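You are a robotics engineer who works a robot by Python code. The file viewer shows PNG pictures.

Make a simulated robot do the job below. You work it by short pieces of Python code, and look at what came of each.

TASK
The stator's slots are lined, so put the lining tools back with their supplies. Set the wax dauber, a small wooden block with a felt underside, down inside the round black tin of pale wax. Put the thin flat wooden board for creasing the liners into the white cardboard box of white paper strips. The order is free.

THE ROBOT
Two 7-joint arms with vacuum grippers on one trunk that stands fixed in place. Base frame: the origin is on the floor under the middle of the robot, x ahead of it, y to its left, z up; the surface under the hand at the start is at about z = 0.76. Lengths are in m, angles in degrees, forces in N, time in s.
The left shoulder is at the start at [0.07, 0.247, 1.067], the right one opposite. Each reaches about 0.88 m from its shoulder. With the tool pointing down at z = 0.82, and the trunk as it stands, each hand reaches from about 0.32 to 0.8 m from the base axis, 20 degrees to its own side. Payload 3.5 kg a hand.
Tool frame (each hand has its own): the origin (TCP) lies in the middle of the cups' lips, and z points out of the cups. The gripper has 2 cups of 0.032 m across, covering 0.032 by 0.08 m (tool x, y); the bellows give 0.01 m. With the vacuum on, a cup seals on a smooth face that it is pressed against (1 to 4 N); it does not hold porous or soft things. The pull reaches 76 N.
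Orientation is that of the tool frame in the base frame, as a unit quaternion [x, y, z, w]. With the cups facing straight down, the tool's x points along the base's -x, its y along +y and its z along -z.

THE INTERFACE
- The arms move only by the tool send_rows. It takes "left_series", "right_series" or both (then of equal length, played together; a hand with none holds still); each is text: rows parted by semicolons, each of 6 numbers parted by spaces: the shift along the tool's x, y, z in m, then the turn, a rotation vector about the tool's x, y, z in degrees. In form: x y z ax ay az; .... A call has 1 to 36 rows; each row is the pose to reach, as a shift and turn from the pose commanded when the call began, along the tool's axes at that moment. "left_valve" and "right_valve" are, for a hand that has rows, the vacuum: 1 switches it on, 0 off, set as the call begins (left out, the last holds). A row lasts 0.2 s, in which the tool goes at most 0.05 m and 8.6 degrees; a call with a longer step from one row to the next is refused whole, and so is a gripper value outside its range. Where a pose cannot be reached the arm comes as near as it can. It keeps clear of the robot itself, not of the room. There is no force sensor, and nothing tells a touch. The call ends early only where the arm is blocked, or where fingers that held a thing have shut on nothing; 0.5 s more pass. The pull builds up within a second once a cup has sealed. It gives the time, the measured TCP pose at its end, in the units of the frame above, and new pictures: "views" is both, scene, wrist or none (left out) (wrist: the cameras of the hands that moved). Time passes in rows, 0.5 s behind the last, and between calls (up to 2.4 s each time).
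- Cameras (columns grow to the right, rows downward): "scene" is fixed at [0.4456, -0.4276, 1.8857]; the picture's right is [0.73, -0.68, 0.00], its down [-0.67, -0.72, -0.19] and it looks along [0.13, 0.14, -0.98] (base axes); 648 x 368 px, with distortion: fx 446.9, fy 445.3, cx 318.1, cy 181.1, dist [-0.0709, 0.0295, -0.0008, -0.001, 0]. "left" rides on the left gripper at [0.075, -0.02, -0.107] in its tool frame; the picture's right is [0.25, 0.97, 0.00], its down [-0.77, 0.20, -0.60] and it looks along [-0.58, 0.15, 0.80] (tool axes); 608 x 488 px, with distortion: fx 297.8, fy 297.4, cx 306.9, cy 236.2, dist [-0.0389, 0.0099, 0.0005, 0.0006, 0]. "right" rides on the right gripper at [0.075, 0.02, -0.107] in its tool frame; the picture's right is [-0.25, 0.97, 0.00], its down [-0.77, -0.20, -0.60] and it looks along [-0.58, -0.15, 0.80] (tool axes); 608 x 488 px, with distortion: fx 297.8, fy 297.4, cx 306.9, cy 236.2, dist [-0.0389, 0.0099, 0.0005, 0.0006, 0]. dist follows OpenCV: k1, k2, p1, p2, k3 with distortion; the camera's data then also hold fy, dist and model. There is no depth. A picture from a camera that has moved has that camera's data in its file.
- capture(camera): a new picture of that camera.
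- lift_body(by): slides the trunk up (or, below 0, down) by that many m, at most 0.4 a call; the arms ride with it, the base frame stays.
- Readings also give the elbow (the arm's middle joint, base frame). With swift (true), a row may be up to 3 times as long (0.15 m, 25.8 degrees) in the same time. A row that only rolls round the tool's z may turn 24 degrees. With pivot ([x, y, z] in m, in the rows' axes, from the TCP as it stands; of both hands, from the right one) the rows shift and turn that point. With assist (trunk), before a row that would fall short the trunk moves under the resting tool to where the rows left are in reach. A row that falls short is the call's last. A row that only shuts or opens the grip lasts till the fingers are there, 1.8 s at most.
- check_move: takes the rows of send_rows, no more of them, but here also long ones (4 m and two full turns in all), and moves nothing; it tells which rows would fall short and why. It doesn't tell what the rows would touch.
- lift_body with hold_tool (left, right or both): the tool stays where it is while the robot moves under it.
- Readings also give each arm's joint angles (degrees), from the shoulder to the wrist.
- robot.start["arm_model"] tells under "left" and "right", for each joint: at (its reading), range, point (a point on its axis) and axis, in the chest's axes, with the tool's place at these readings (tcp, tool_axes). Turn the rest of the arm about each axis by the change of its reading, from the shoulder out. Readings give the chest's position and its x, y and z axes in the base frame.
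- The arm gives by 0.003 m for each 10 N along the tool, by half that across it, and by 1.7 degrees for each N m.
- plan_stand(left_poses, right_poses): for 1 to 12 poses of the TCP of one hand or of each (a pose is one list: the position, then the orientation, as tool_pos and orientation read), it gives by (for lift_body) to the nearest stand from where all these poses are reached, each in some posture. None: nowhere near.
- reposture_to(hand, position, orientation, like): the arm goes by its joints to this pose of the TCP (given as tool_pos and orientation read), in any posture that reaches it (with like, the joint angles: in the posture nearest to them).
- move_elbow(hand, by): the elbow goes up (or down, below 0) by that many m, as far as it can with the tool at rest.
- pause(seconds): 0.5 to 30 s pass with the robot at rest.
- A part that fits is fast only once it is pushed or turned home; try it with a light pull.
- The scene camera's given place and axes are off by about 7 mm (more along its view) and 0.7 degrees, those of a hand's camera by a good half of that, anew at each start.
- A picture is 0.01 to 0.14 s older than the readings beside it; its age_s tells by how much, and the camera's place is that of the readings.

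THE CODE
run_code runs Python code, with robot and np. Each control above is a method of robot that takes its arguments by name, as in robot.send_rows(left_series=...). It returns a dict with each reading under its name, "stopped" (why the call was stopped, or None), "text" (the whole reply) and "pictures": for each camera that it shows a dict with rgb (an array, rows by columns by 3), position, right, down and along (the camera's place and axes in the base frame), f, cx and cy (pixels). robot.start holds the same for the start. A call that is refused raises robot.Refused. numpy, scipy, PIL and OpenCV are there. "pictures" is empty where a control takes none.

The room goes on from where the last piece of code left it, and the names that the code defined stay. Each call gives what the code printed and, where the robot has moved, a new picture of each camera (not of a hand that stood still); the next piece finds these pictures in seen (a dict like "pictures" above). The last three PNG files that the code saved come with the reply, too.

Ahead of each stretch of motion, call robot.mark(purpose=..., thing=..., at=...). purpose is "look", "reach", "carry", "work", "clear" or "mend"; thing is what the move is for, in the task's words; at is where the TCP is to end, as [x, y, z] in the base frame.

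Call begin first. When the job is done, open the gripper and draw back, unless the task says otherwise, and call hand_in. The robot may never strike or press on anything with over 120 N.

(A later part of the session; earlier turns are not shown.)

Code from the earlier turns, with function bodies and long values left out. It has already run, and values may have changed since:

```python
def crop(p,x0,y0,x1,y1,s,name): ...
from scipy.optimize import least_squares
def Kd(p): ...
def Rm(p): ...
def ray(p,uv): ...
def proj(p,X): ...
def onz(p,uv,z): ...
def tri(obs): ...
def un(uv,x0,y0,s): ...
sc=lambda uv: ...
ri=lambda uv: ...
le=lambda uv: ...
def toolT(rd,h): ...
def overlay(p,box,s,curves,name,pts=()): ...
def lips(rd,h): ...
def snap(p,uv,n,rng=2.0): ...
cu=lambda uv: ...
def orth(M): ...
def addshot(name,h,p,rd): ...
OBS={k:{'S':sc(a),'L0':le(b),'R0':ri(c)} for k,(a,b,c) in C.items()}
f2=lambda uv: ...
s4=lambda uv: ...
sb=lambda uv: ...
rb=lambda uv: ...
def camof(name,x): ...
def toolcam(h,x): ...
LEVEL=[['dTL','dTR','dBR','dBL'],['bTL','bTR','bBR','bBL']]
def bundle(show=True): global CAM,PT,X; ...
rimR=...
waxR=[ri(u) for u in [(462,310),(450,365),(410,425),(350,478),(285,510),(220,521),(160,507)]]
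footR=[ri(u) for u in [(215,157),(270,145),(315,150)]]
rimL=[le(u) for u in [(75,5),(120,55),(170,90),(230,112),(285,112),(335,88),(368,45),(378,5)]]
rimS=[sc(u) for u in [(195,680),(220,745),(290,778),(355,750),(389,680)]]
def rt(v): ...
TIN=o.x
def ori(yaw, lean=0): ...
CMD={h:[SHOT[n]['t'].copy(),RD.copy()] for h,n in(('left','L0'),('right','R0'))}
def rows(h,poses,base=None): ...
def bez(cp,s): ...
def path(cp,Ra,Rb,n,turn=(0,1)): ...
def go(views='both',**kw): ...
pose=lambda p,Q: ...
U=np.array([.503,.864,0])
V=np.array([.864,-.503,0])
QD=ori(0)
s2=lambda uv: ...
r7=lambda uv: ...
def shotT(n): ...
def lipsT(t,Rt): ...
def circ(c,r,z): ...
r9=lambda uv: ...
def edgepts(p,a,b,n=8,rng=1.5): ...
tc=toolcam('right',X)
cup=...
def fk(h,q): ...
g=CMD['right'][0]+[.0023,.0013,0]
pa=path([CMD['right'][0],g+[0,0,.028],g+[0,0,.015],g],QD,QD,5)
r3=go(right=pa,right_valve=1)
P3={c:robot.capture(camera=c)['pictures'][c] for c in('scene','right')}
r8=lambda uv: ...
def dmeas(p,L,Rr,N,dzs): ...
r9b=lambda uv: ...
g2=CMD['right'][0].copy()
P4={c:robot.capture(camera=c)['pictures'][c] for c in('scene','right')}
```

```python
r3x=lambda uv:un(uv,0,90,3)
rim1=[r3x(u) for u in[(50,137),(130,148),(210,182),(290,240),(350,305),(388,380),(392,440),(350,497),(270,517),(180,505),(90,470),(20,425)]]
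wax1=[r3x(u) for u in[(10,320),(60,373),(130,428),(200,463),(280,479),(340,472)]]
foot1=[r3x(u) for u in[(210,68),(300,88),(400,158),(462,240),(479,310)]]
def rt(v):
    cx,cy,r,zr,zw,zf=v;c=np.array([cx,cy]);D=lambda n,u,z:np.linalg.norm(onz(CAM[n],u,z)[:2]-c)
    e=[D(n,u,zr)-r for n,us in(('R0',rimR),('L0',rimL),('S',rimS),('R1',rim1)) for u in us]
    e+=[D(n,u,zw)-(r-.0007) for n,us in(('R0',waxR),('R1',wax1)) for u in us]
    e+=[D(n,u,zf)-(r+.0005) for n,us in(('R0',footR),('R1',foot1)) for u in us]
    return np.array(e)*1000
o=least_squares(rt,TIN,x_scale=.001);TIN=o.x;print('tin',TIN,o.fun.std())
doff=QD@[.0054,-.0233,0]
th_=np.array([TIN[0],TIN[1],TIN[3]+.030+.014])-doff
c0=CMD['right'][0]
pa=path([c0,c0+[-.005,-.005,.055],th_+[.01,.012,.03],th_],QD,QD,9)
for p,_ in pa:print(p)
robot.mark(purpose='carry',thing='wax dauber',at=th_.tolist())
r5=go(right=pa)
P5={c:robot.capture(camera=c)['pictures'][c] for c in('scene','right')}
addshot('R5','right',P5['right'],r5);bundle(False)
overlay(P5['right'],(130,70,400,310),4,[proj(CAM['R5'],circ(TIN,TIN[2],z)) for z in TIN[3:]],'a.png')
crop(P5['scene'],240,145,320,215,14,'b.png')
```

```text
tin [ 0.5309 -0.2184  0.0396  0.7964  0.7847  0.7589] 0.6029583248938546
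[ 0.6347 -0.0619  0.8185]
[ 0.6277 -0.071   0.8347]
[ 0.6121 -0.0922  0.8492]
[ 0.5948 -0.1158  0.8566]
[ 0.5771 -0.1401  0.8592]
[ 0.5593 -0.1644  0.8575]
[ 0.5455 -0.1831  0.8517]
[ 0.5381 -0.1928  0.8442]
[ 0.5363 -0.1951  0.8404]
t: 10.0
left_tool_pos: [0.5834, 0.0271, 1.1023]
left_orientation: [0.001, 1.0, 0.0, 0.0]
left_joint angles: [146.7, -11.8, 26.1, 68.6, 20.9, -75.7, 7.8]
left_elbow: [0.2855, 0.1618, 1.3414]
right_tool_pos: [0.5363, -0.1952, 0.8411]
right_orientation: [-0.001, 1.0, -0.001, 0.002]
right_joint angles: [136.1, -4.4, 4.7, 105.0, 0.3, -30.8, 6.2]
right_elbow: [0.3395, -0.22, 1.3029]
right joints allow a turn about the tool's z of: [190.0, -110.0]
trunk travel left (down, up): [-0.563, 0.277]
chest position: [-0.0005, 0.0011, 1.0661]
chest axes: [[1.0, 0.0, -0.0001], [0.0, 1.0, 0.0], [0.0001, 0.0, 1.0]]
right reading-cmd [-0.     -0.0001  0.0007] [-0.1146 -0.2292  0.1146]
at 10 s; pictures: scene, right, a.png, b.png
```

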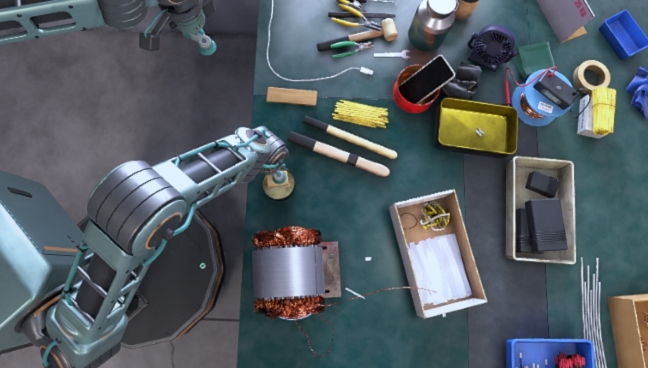

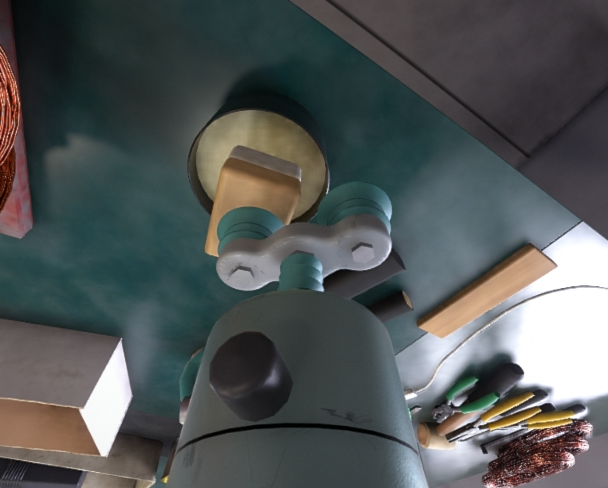

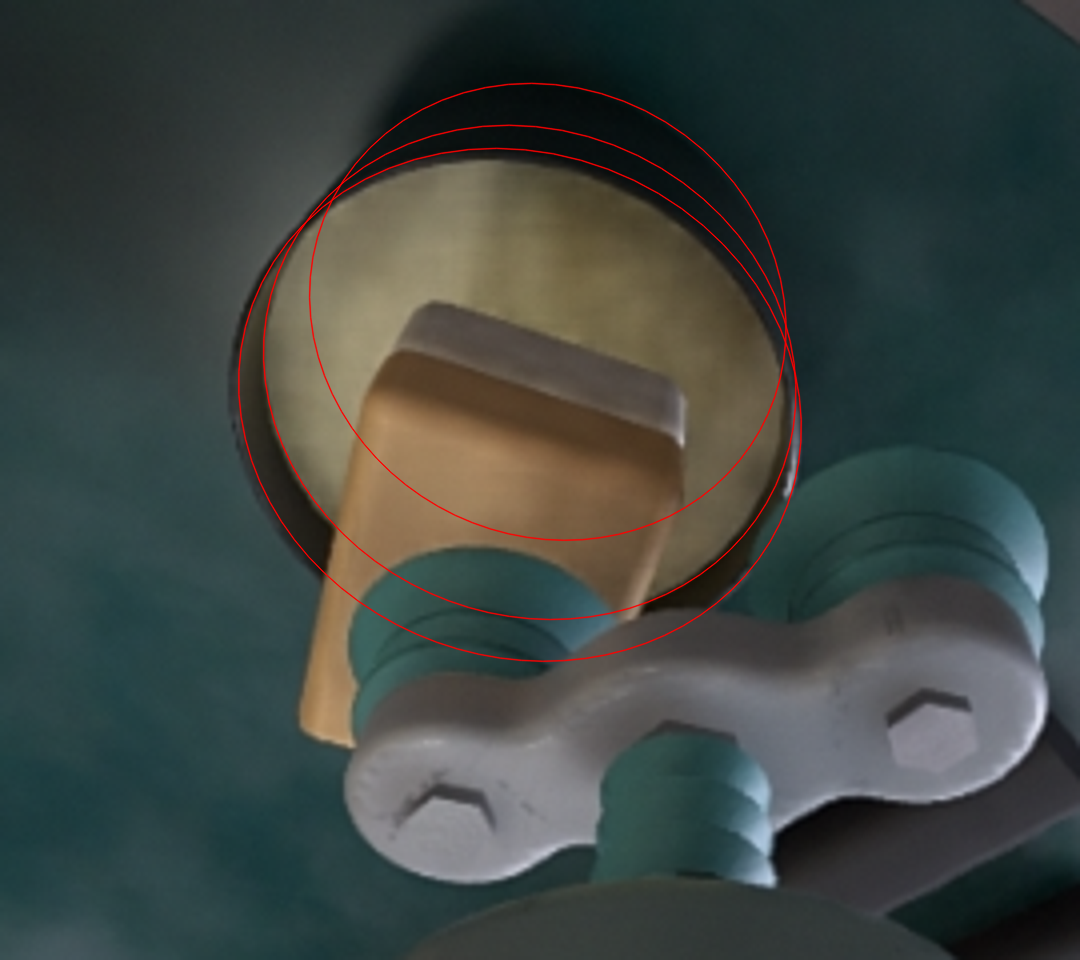

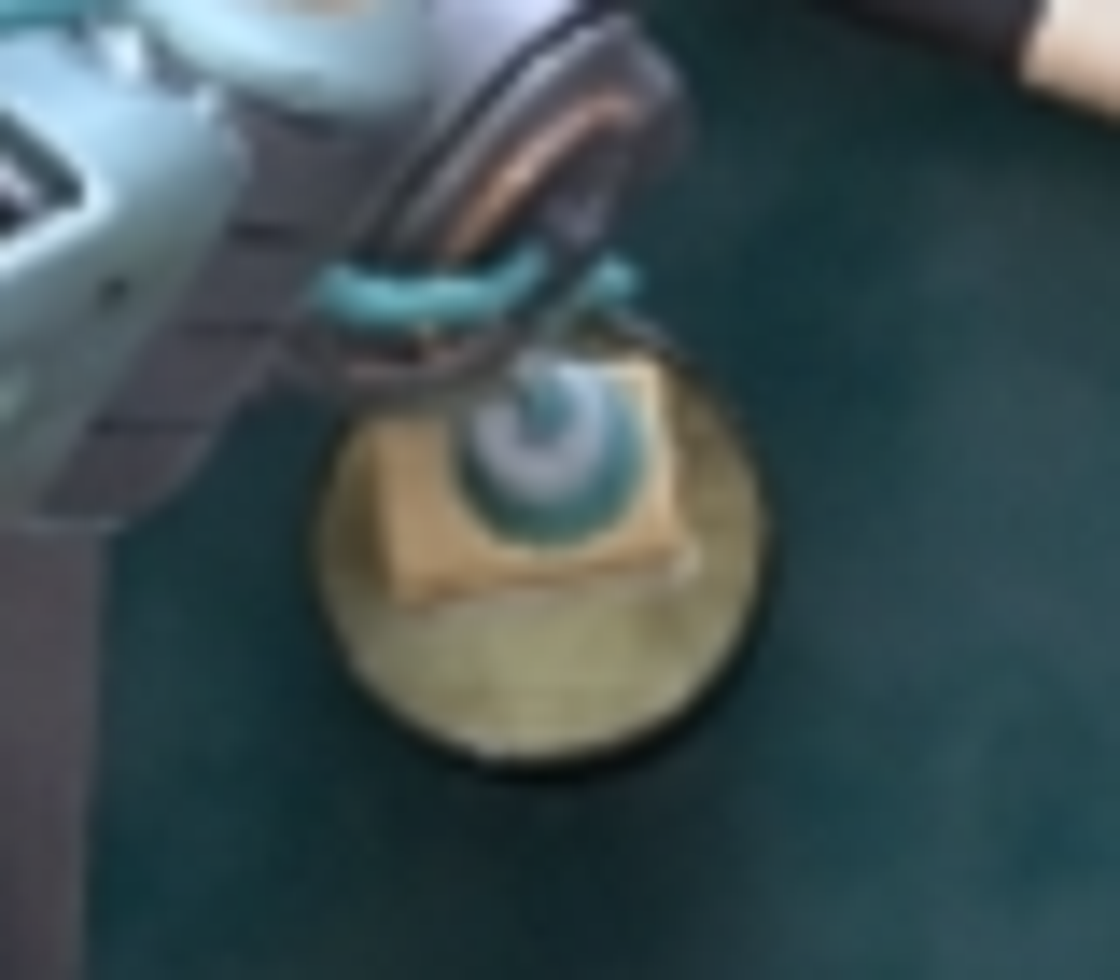

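```python
g=CMD['right'][0]+[0,-.0012,0];g[2]=.8148
robot.mark(purpose='carry',thing='wax dauber',at=g.tolist())
r6=go(right=path([CMD['right'][0],g],QD,QD,5))
P6={c:robot.capture(camera=c)['pictures'][c] for c in('scene','right')}
crop(P6['right'],130,70,400,310,4,'a.png')
crop(P5['right'],400,200,608,360,6,'b.png')
crop(P5['right'],0,300,170,480,6,'c.png')
```

```text
t: 11.3
left_tool_pos: [0.5831, 0.0274, 1.1024]
left_orientation: [0.001, 1.0, 0.0, 0.0]
left_joint angles: [146.7, -11.8, 26.1, 68.7, 20.9, -75.7, 7.8]
left_elbow: [0.2855, 0.1618, 1.3414]
right_tool_pos: [0.538, -0.1966, 0.8169]
right_orientation: [-0.001, 1.0, -0.002, 0.001]
right_joint angles: [132.8, -4.5, 4.3, 104.3, 0.5, -28.2, 6.0]
right_elbow: [0.3517, -0.213, 1.2869]
right joints allow a turn about the tool's z of: [190.0, -110.0]
trunk travel left (down, up): [-0.563, 0.277]
chest position: [-0.0008, 0.0014, 1.0662]
chest axes: [[1.0, 0.0, 0.0002], [0.0, 1.0, -0.0002], [-0.0002, 0.0002, 1.0]]
right reading-cmd [ 0.0017 -0.0003  0.0021] [-0.2292 -0.1146  0.1146]
at 11 s; pictures: scene, right, a.png, b.png, c.png
```

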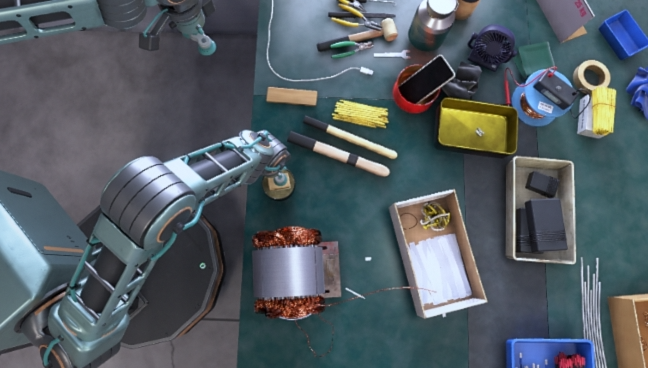

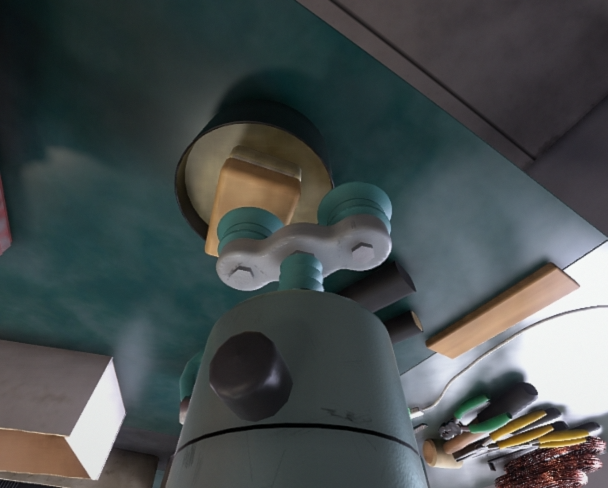

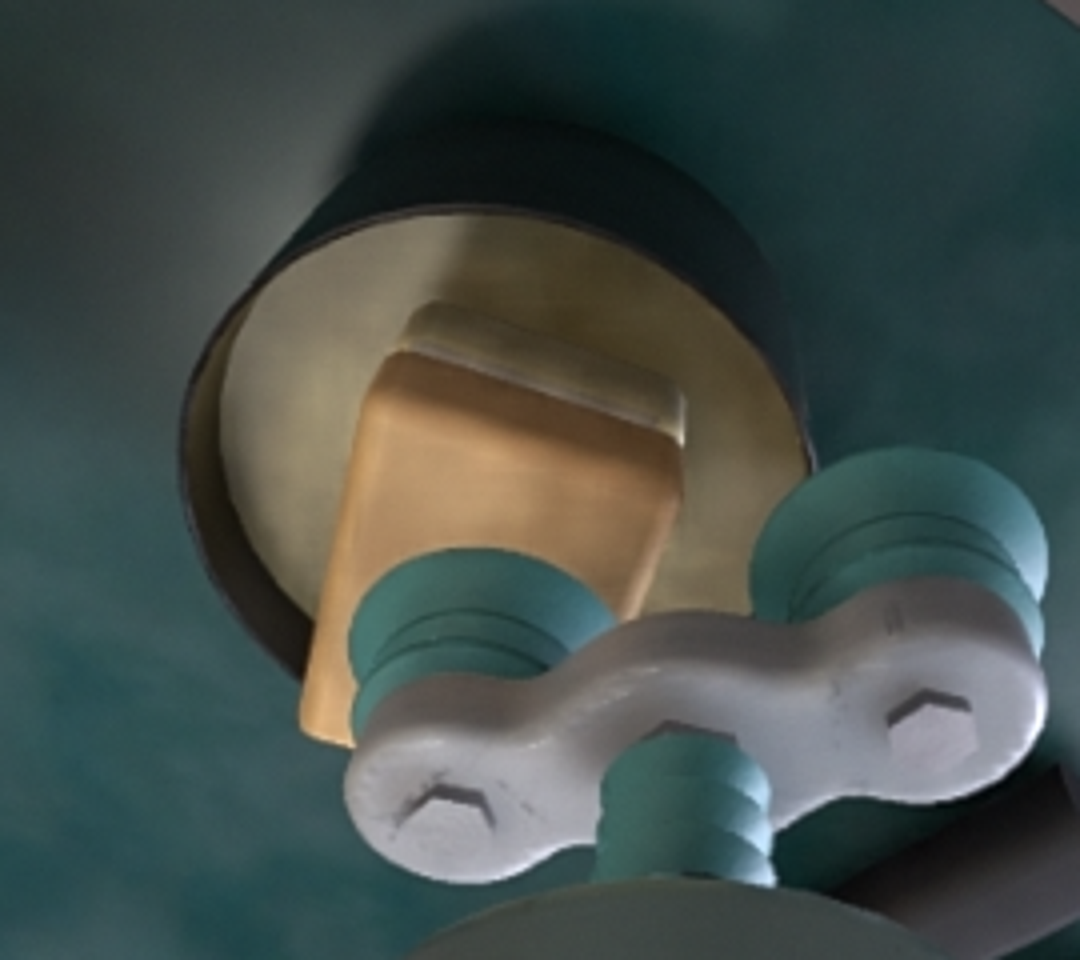

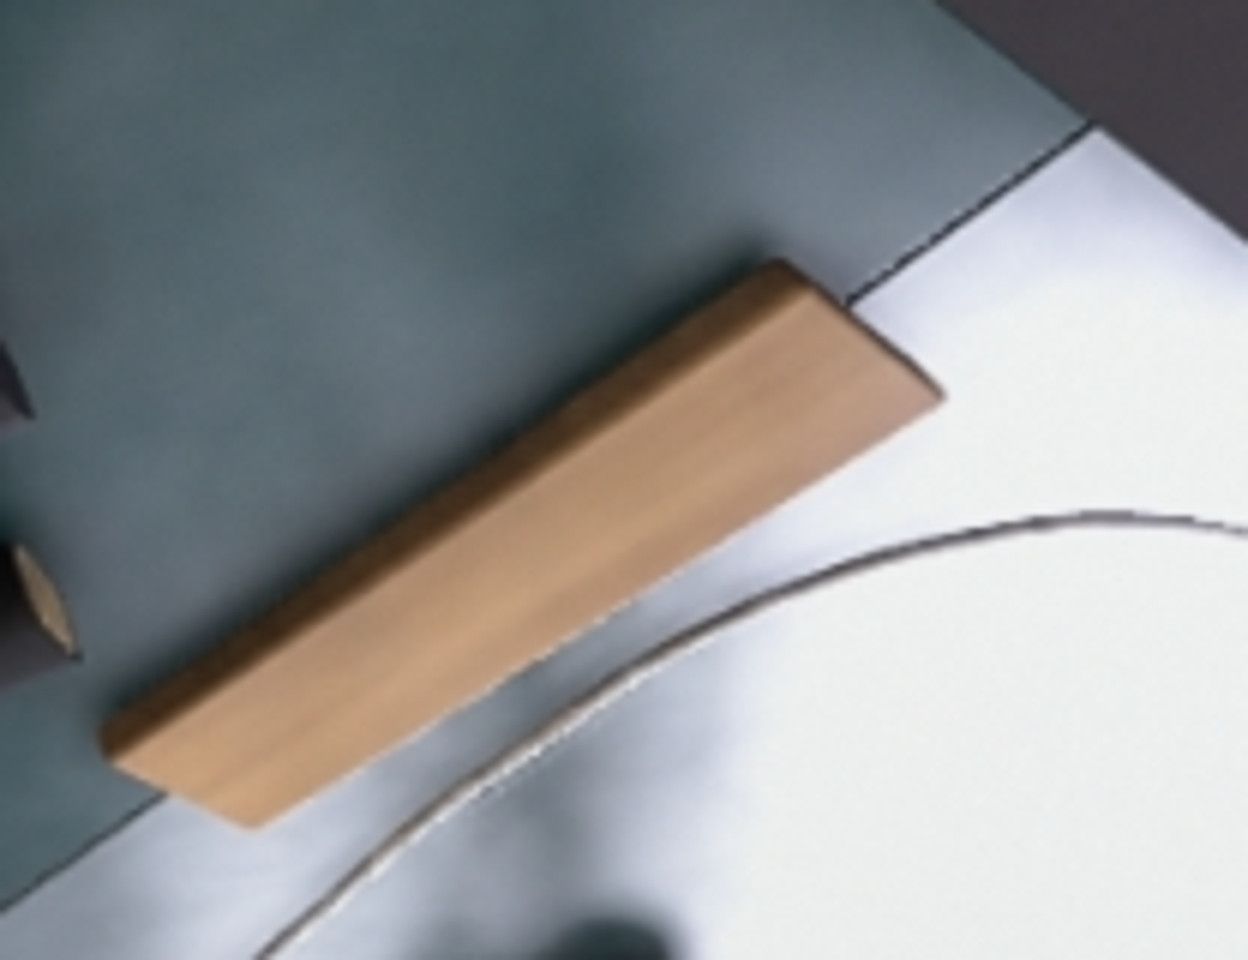

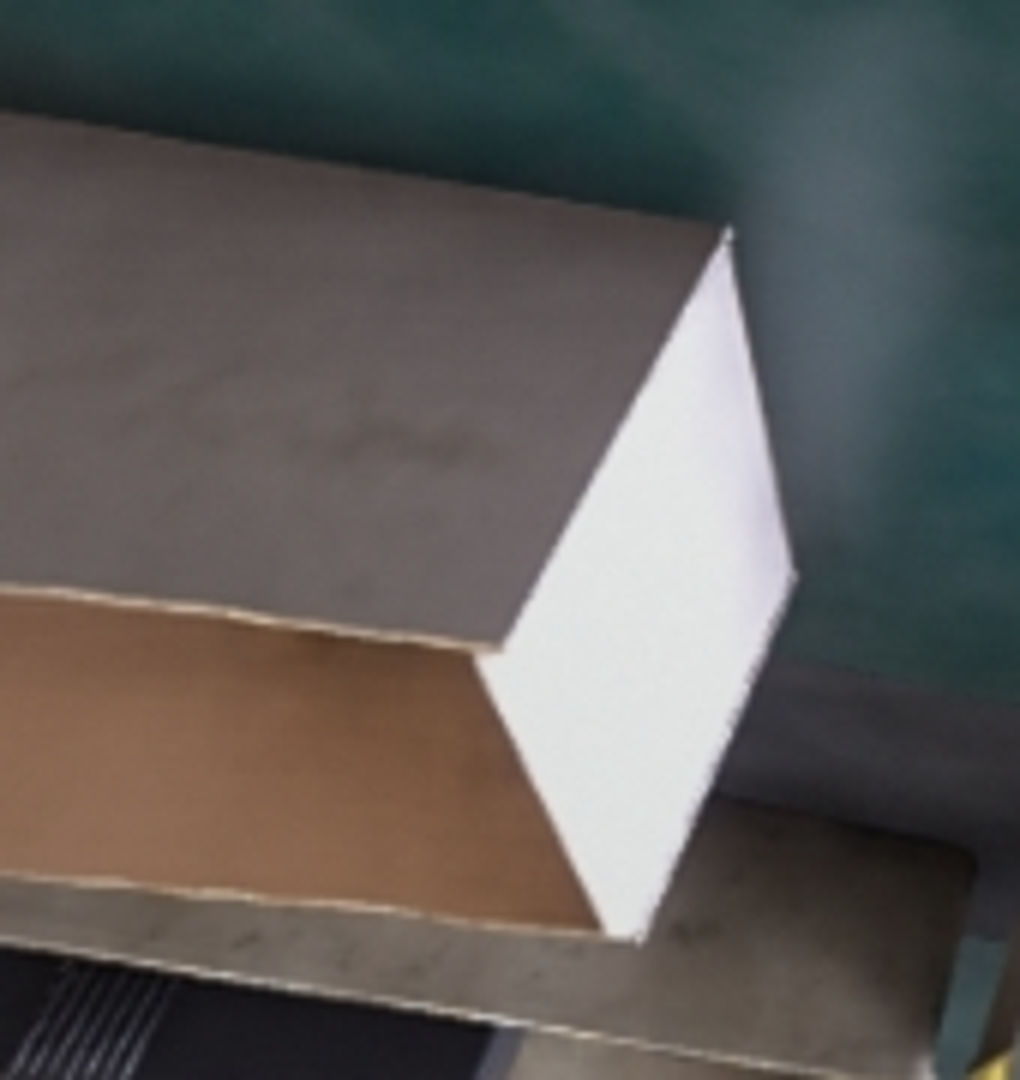

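```python
robot.mark(purpose='clear',thing='wax dauber',at=CMD['right'][0].tolist())
r7_=go(views='none',right=[tuple(CMD['right'])],right_valve=0)
a6=lambda uv:un(uv,400,200,6);b6=lambda uv:un(uv,0,300,6)
for k,u in dict(bBL=(810,283),bTL=(949,398),bTR=(254,833),bBR=(108,764),seam=(1096,122)).items():OBS[k]['R5']=a6(u)
OBS['xTL']={'S':sb((172,235)),'R5':b6((503,648))};OBS['xTR']={'S':sb((592,133)),'R5':b6((642,941))};OBS['xTLlow']={'S':sb((134,265)),'R5':b6((731,227))}
bundle()
BC=np.mean([PT[k] for k in LEVEL[1]],0);bd=PT['bTL']+PT['bBL']-PT['bTR']-PT['bBR'];byaw=np.degrees(np.arctan2(bd[1],bd[0]))-90
print(BC,byaw,np.linalg.norm(bd)/2,np.linalg.norm(PT['bTL']-PT['bBL']))
QB=ori(byaw);bp=BC+QB@[0,.012,0];bh=bp+[0,0,.03]
c0=CMD['right'][0]
pa=path([c0,c0+[0,0,.085],bh+[-.02,-.02,.09],bh],QD,QB,12,turn=(.12,.95))
for p,_ in pa:print(p)
print(robot.check_move(right_series=rows('right',pa+[(bp-[0,0,.002],QB),(bp+[0,0,.04],QB)]))['text'])
```

```text
t: 12.3
left_tool_pos: [0.5833, 0.0273, 1.1023]
left_orientation: [0.001, 1.0, 0.0, 0.0]
left_joint angles: [146.7, -11.8, 26.1, 68.6, 20.9, -75.7, 7.8]
left_elbow: [0.2855, 0.1618, 1.3414]
right_tool_pos: [0.5373, -0.1967, 0.815]
right_orientation: [-0.001, 1.0, 0.0, 0.001]
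right_joint angles: [132.6, -4.4, 4.4, 104.2, 0.4, -28.3, 5.9]
right_elbow: [0.3524, -0.219, 1.2844]
right joints allow a turn about the tool's z of: [190.0, -110.0]
trunk travel left (down, up): [-0.563, 0.277]
chest position: [-0.0005, 0.0014, 1.0661]
chest axes: [[1.0, -0.0001, 0.0], [0.0001, 1.0, -0.0002], [0.0, 0.0002, 1.0]]
right reading-cmd [ 0.001  -0.0004  0.0002] [ 0.     -0.1146  0.1146]
cost 87.42281924978784 129
S [ 0.004   0.0057 -0.0195] [-0.7819 -0.4571 -0.3785]
Lm [ 0.0015 -0.0018 -0.0015] [-0.2725 -0.0336 -0.0604]
Rm [-0.0004  0.0013 -0.0028] [-0.3508 -0.3024 -0.168 ]
L0 [ 0.0001 -0.0003 -0.    ] [-0.0103 -0.0022  0.019 ]
R0 [-0.0002  0.      0.0001] [-0.0043  0.0105  0.0312]
R1 [ 0.     -0.0001 -0.    ] [-0.0022 -0.0033 -0.0036]
R2 [0.0001 0.0003 0.0001] [ 0.0103 -0.0032  0.0033]
R3 [ 0.  0. -0.] [-0.  0. -0.]
R5 [-0.0001 -0.     -0.0001] [-0.0043 -0.0078 -0.0105]
dTL [ 0.5503 -0.0878  0.7882] [0.0008 0.0007 0.0012] {'S': [0.1, 0.1], 'L0': [-0.8, 0.6], 'R0': [0.6, -0.7]}
dTR [ 0.5871 -0.1199  0.7885] [0.0009 0.0007 0.0012] {'S': [-0.0, 0.0], 'L0': [0.1, 0.2], 'R0': [-0.2, -0.3]}
dBR [ 0.5661 -0.1449  0.7885] [0.0009 0.0007 0.0012] {'S': [0.5, -0.4], 'L0': [0.3, -0.2], 'R0': [-0.3, -0.1]}
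dBL [ 0.5289 -0.114   0.7883] [0.0008 0.0007 0.0012] {'S': [0.3, -0.2], 'L0': [0.1, -0.3], 'R0': [0.1, 0.3]}
bTL [ 0.6859 -0.0053  0.7664] [0.0011 0.0006 0.0014] {'S': [0.2, 0.5], 'L0': [-0.5, -0.1], 'R0': [-0.1, 0.4], 'R1': [0.2, 0.1], 'R2': [0.2, -0.1], 'R5': [0.1, -0.2]}
bTR [ 0.772  -0.1014  0.7663] [0.0015 0.0007 0.0014] {'S': [-0.3, 0.4], 'L0': [-0.4, 0.1], 'R0': [-0.3, 0.0], 'R5': [0.5, 0.2]}
bBR [ 0.7427 -0.1271  0.7665] [0.0014 0.0006 0.0014] {'S': [-0.4, -0.0], 'L0': [-0.1, 0.2], 'R0': [-0.3, -0.0], 'R5': [0.1, -0.1]}
bBL [ 0.6569 -0.0306  0.7667] [0.001  0.0006 0.0014] {'S': [0.1, -0.1], 'L0': [0.1, 0.4], 'R0': [0.2, -0.2], 'R1': [-0.1, -0.2], 'R5': [-0.3, -0.0]}
usb [ 0.9174 -0.1637  0.7611] [0.0029 0.0012 0.0027] {'S': [0.2, 0.4], 'L0': [0.4, -0.4], 'R0': [0.0, 0.6]}
wr [ 0.957  -0.128   0.7613] [0.0032 0.0013 0.0028] {'S': [-0.0, -0.1], 'L0': [-0.1, 0.0], 'R0': [0.0, -0.1]}
seam [0.6446 0.0077 0.7593] [0.001  0.0006 0.0015] {'S': [-0.2, -0.2], 'L0': [0.8, -0.7], 'R1': [-0.2, 0.1], 'R2': [0.1, 0.1], 'R5': [-0.1, 0.2]}
xBL [ 0.5566 -0.6807  0.8329] [0.0019 0.0022 0.0022] {'S': [-0.1, 0.0], 'R0': [-0.0, 0.0]}
xBR [ 0.687  -0.7569  0.8309] [0.0023 0.0025 0.0024] {'S': [0.0, 0.3], 'R0': [0.2, 0.1]}
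xBLlow [ 0.5559 -0.6804  0.7589] [0.0018 0.0021 0.0021] {'S': [0.1, -0.1], 'R0': [-0.1, 0.0]}
screw [ 1.0064 -0.4724  0.7638] [0.0038 0.0029 0.0038] {'S': [0.0, -0.0], 'L0': [-0.0, -0.0]}
tip1 [ 0.7496 -0.3884  0.7705] [0.0027 0.0022 0.0032] {'S': [-0.7, 2.0], 'L0': [0.6, 0.3], 'R0': [-0.1, 1.2]}
tip2 [ 0.797  -0.3706  0.7696] [0.003  0.0022 0.0034] {'S': [-0.0, 1.3], 'L0': [0.7, -0.3], 'R0': [0.1, 1.2]}
eTR [ 0.664  -0.0831  0.7882] [0.0012 0.0008 0.0013] {'S': [0.1, 0.2], 'L0': [0.1, 0.0]}
eBL [ 0.6049 -0.0836  0.7881] [0.001  0.0008 0.0013] {'S': [-0.1, -0.3], 'L0': [-0.1, -0.1]}
xTL [ 0.6926 -0.4478  0.8329] [0.0014 0.0016 0.0012] {'S': [0.0, -0.3], 'R5': [-0.1, -0.1]}
xTR [ 0.822  -0.5224  0.8318] [0.0018 0.0018 0.0016] {'S': [0.0, -0.1], 'R5': [-0.0, -0.0]}
xTLlow [ 0.6926 -0.4479  0.7577] [0.0015 0.0017 0.0015] {'S': [0.1, -0.3], 'R5': [-0.1, -0.1]}
[ 0.7144 -0.0661  0.7665] 41.762669403610346 0.12909898871040015 0.038559585817813984
[ 0.5366 -0.1961  0.8203]
[ 0.5401 -0.1933  0.8362]
[ 0.5545 -0.1818  0.8563]
[ 0.5784 -0.1627  0.8685]
[ 0.604  -0.1421  0.8718]
[ 0.6296 -0.1214  0.8686]
[ 0.6544 -0.1013  0.8596]
[ 0.6771 -0.0826  0.8447]
[ 0.6931 -0.069   0.8269]
[ 0.7018 -0.0614  0.8109]
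[ 0.7055 -0.0581  0.8002]
[ 0.7064 -0.0572  0.7965]
every row is in reach
at 12 s; pictures: scene, right
```

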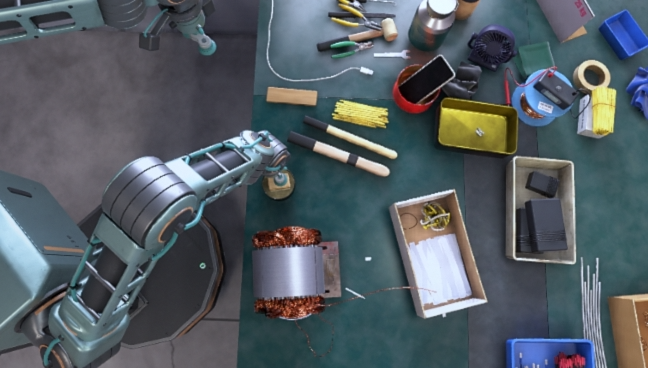

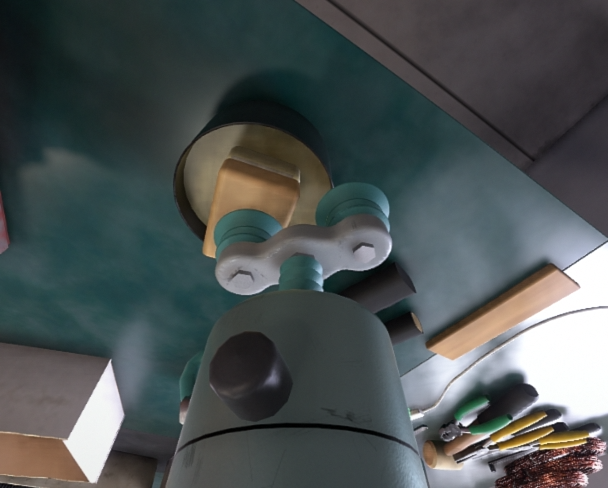

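```python
robot.mark(purpose='reach',thing='thin flat wooden board',at=bh.tolist())
r8_=go(right=pa)
P8={c:robot.capture(camera=c)['pictures'][c] for c in('scene','right')}
addshot('R8','right',P8['right'],r8_);bundle(False)
bq=np.array([PT[k] for k in LEVEL[1]]);t,Rt=shotT('R8')
overlay(P8['right'],(130,90,460,320),4,[proj(CAM['R8'],c) for c in [bq]+lipsT(np.r_[t[:2],BC[2]],Rt)],'a.png')
crop(P8['scene'],240,145,320,215,14,'b.png')
```

```text
t: 14.9
left_tool_pos: [0.5837, 0.027, 1.1021]
left_orientation: [0.001, 1.0, 0.0, 0.0]
left_joint angles: [146.7, -11.8, 26.1, 68.7, 20.9, -75.7, 7.8]
left_elbow: [0.2855, 0.1618, 1.3414]
right_tool_pos: [0.7072, -0.0549, 0.7966]
right_orientation: [-0.356, 0.935, -0.001, -0.001]
right_joint angles: [103.1, -16.7, 0.3, 40.1, -7.2, -62.3, -19.0]
right_elbow: [0.4091, -0.1458, 1.1146]
right joints allow a turn about the tool's z of: [240.0, -190.0]
trunk travel left (down, up): [-0.563, 0.277]
chest position: [-0.0002, 0.0011, 1.0661]
chest axes: [[1.0, 0.0, -0.0004], [0.0, 1.0, 0.0001], [0.0004, -0.0001, 1.0]]
right reading-cmd [0.0008 0.0023 0.0001] [-0.1478  0.0662 -0.0741]
at 15 s; pictures: scene, right, a.png, b.png
```

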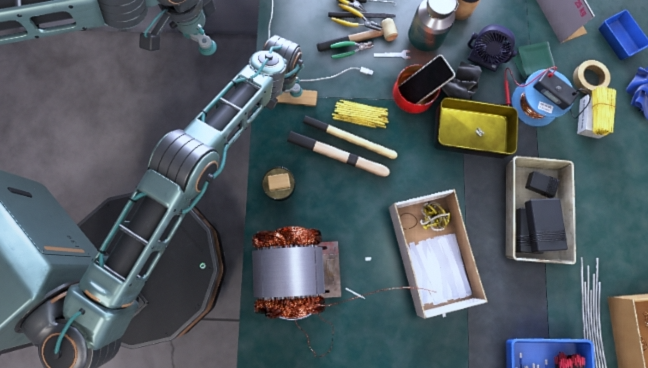

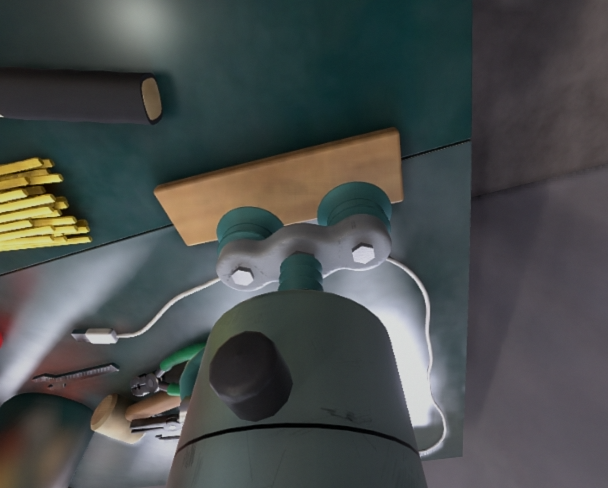

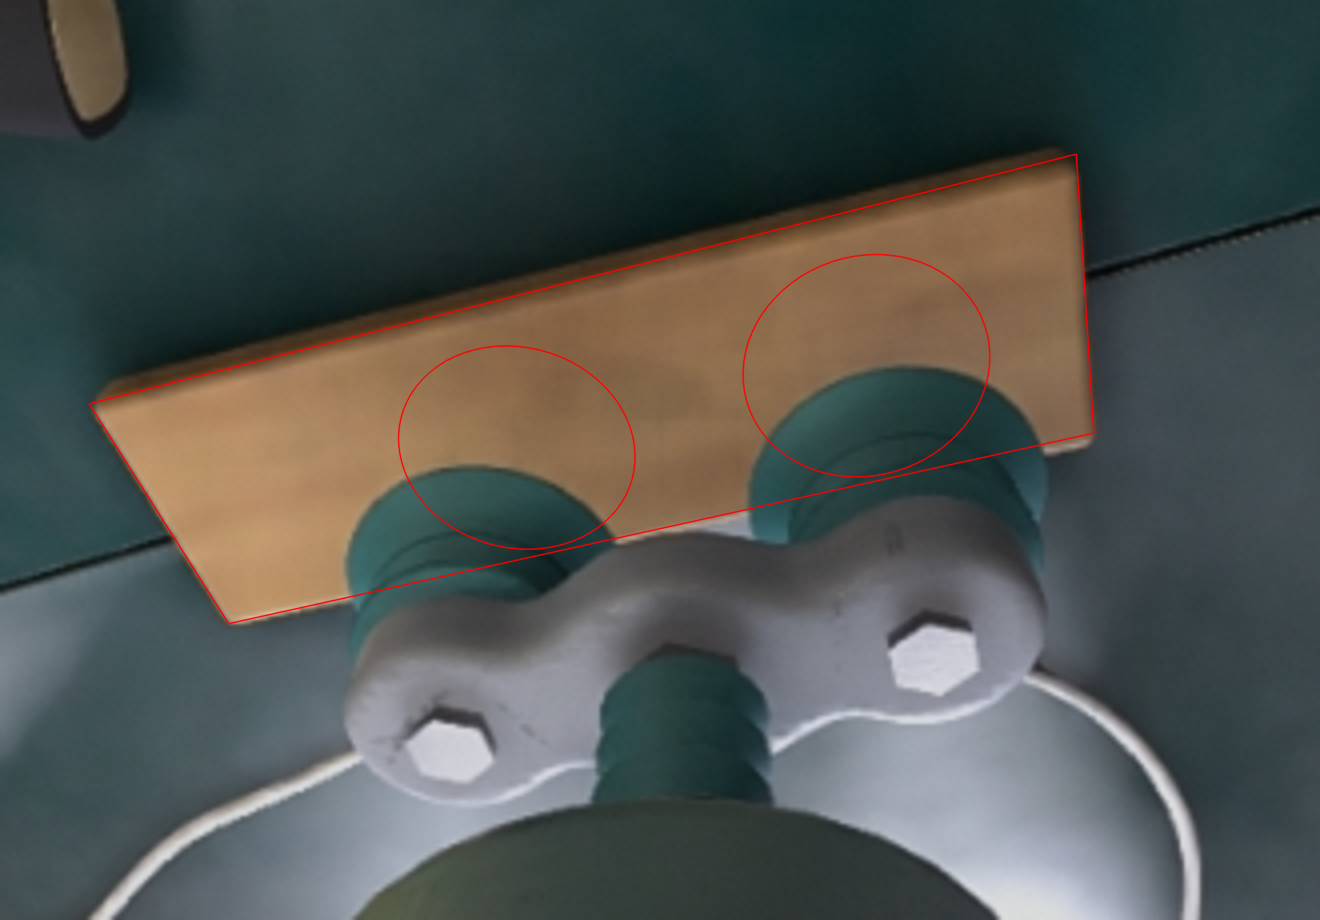

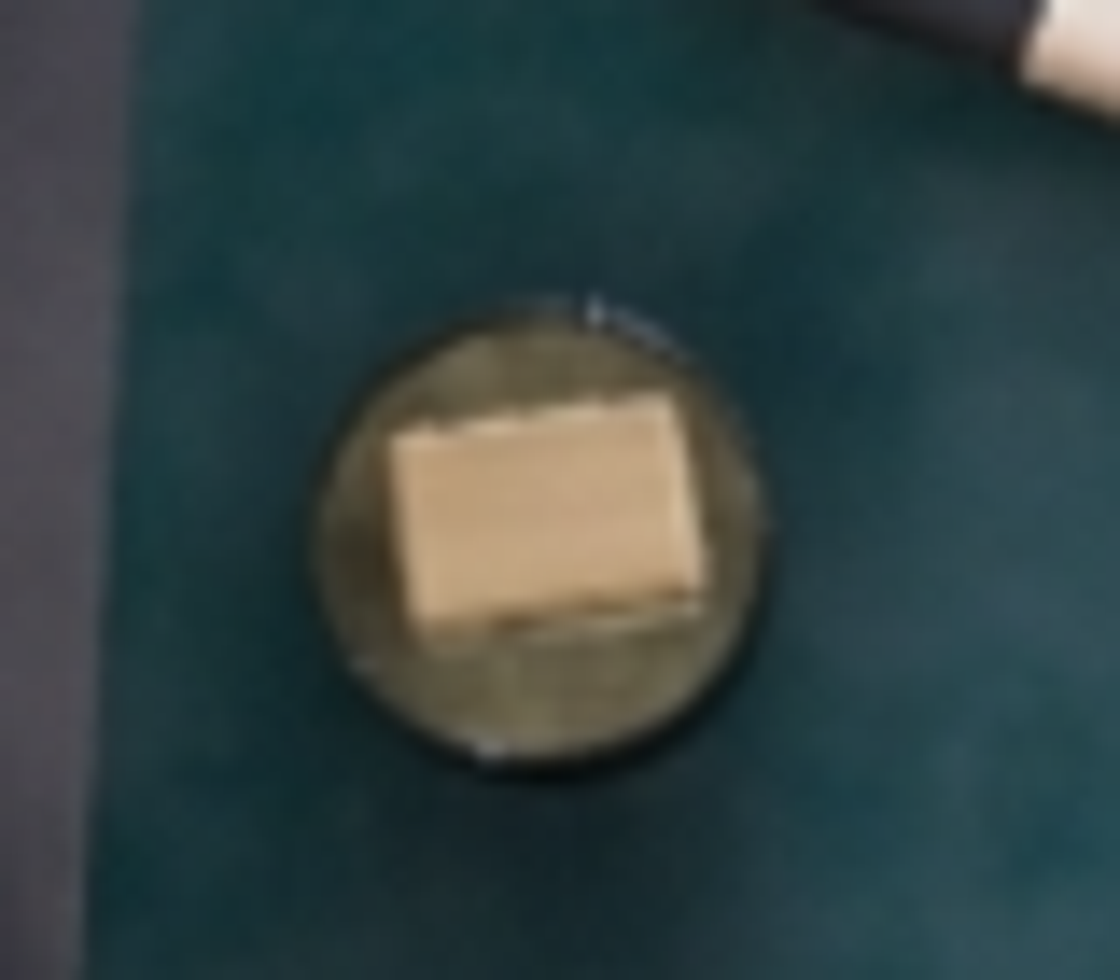

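```python
g=CMD['right'][0]+QB@[.0015,0,0];g[2]=.7648
robot.mark(purpose='reach',thing='thin flat wooden board',at=g.tolist())
r9_=go(right=path([CMD['right'][0],g+[0,0,.018],g],QB,QB,5),right_valve=1)
P9={c:robot.capture(camera=c)['pictures'][c] for c in('scene','right')}
crop(P9['right'],110,110,460,330,4,'a.png')
XC=np.mean([PT[k] for k in('xTL','xTR','xBL','xBR')],0);print(XC)
for al,cr,ln in[(.0,-.025,0),(.01,-.03,0),(.01,-.025,3),(.01,-.02,5),(.01,-.015,6),(.0,-.02,6)]:
    p=XC+al*U+cr*V;p[2]=.772;Q=ori(-30,ln);w=p-Q[:,2]*.19
    print(al,cr,ln,p,np.linalg.norm(w-[.07,-.2466,1.066]),robot.check_move(right_series=rows('right',[(g+[0,0,.05],QB),(p+[0,0,.1],Q),(p,Q)]))['text'])
```

```text
t: 16.2
left_tool_pos: [0.5823, 0.028, 1.1034]
left_orientation: [0.001, 1.0, 0.0, 0.0]
left_joint angles: [146.7, -11.8, 26.1, 68.7, 20.9, -75.7, 7.8]
left_elbow: [0.2855, 0.1618, 1.3414]
right_tool_pos: [0.7058, -0.0565, 0.769]
right_orientation: [-0.356, 0.935, -0.001, 0.0]
right_joint angles: [99.1, -16.7, -0.7, 37.2, -6.6, -61.3, -19.5]
right_elbow: [0.4112, -0.1434, 1.0893]
right joints allow a turn about the tool's z of: [230.0, -180.0]
trunk travel left (down, up): [-0.563, 0.277]
chest position: [-0.0008, -0.0007, 1.0669]
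chest axes: [[1.0, 0.0, 0.0008], [0.0, 1.0, -0.0002], [-0.0008, 0.0002, 1.0]]
right reading-cmd [0.0005 0.0017 0.0042] [-0.107  -0.0408 -0.0741]
[ 0.6896 -0.6019  0.8321]
0.0 -0.025 0 [ 0.668  -0.5894  0.772 ] 0.6970304901463898 every row is in reach
0.01 -0.03 0 [ 0.6687 -0.5782  0.772 ] 0.6922272906284315 every row is in reach
0.01 -0.025 3 [ 0.673  -0.5807  0.772 ] 0.687378624015923 every row is in reach
0.01 -0.02 5 [ 0.6773 -0.5832  0.772 ] 0.6858507689310308 every row is in reach
0.01 -0.015 6 [ 0.6816 -0.5857  0.772 ] 0.6875767186498356 every row is in reach
0.0 -0.02 6 [ 0.6723 -0.5919  0.772 ] 0.6824982038476869 every row is in reach
at 16 s; pictures: scene, right, a.png
```

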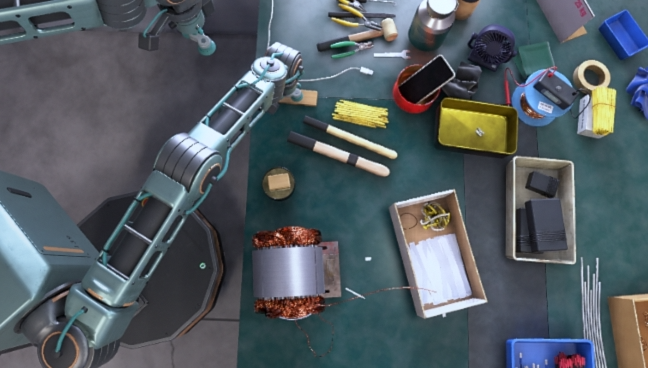

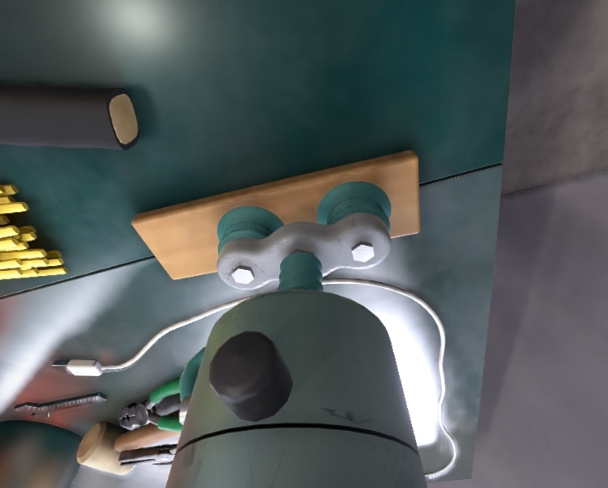

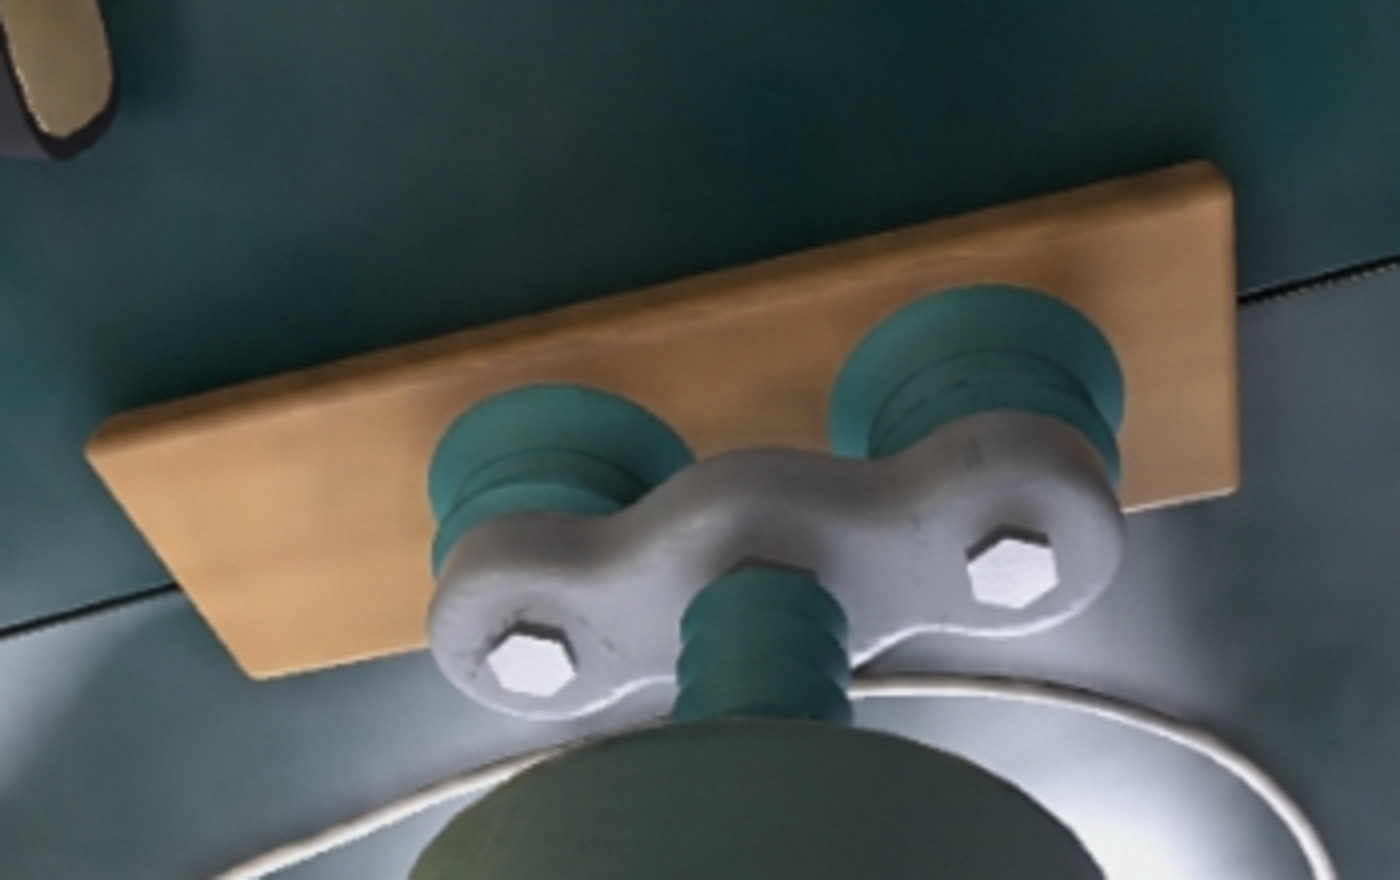

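```python
def bx(p): return np.array([(p-XC)@U,(p-XC)@V,p[2]])
print('tangle',[bx(onz(CAM['S'],sb(u),.775)) for u in[(352,365),(380,415),(440,422),(520,420)]])
print('paper',[bx(onz(CAM['S'],sb(u),.766)) for u in[(278,515),(597,447),(712,870),(380,940)]])
QX=ori(-30,4);xh=XC+.005*U-.025*V;xh[2]=.862
c0=CMD['right'][0]
pa=path([c0,c0+[0,0,.14],[.69,-.15,.92],xh+[.012,.06,.06],xh],QB,QX,21,turn=(.08,.92))
for p,Q in pa:print(p)
ck=robot.check_move(right_series=rows('right',pa+[(np.r_[xh[:2],.77],QX)]))['text'];print(ck)
if 'every row' in ck:
    robot.mark(purpose='carry',thing='thin flat wooden board',at=xh.tolist())
    r10=go(right=pa)
    P10={c:robot.capture(camera=c)['pictures'][c] for c in('scene','right')}
    addshot('R10','right',P10['right'],r10);bundle(False)
    crop(P10['right'],0,0,608,488,2,'a.png')
    crop(P10['scene'],310,170,510,330,6,'b.png')
```

```text
tangle [array([ 0.0803, -0.0125,  0.775 ]), array([ 0.0609, -0.0075,  0.775 ]), array([0.0536, 0.0126, 0.775 ]), array([0.0477, 0.0405, 0.775 ])]
paper [array([ 0.0356, -0.0499,  0.766 ]), array([0.0321, 0.0676, 0.766 ]), array([-0.1192,  0.0662,  0.766 ]), array([-0.1141, -0.0536,  0.766 ])]
[ 0.7053 -0.0582  0.7688]
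[ 0.7052 -0.0586  0.7806]
[ 0.7048 -0.0611  0.8003]
[ 0.7039 -0.0693  0.8267]
[ 0.7018 -0.0902  0.8553]
[ 0.699  -0.125   0.8775]
[ 0.6963 -0.1643  0.8909]
[ 0.6938 -0.205   0.899 ]
[ 0.6914 -0.2463  0.9037]
[ 0.6892 -0.2878  0.9062]
[ 0.6871 -0.3293  0.9069]
[ 0.685  -0.3709  0.906 ]
[ 0.6829 -0.4124  0.9037]
[ 0.6808 -0.4537  0.8998]
[ 0.6787 -0.4901  0.8947]
[ 0.6768 -0.5206  0.8888]
[ 0.675  -0.5452  0.8822]
[ 0.6733 -0.5637  0.8754]
[ 0.6719 -0.5762  0.8689]
[ 0.6709 -0.583   0.8639]
[ 0.6705 -0.585   0.862 ]
every row is in reach
t: 20.7
left_tool_pos: [0.5828, 0.0279, 1.1017]
left_orientation: [0.001, 1.0, 0.0, 0.0]
left_joint angles: [146.7, -11.8, 26.1, 68.6, 20.9, -75.7, 7.8]
left_elbow: [0.2855, 0.1618, 1.3414]
right_tool_pos: [0.6702, -0.5836, 0.8624]
right_orientation: [0.258, 0.966, -0.01, 0.035]
right_joint angles: [109.1, 27.9, -8.6, 37.3, 1.7, -65.3, -0.7]
right_elbow: [0.3743, -0.4196, 1.1391]
right joints allow a turn about the tool's z of: [210.0, -210.0]
trunk travel left (down, up): [-0.563, 0.277]
chest position: [0.0002, 0.001, 1.0668]
chest axes: [[1.0, 0.0, 0.0], [0.0, 1.0, -0.0001], [0.0, 0.0001, 1.0]]
right reading-cmd [-0.0003  0.0014  0.0004] [-0.147  -0.1107  0.0904]
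at 21 s; pictures: scene, right, a.png, b.png
```

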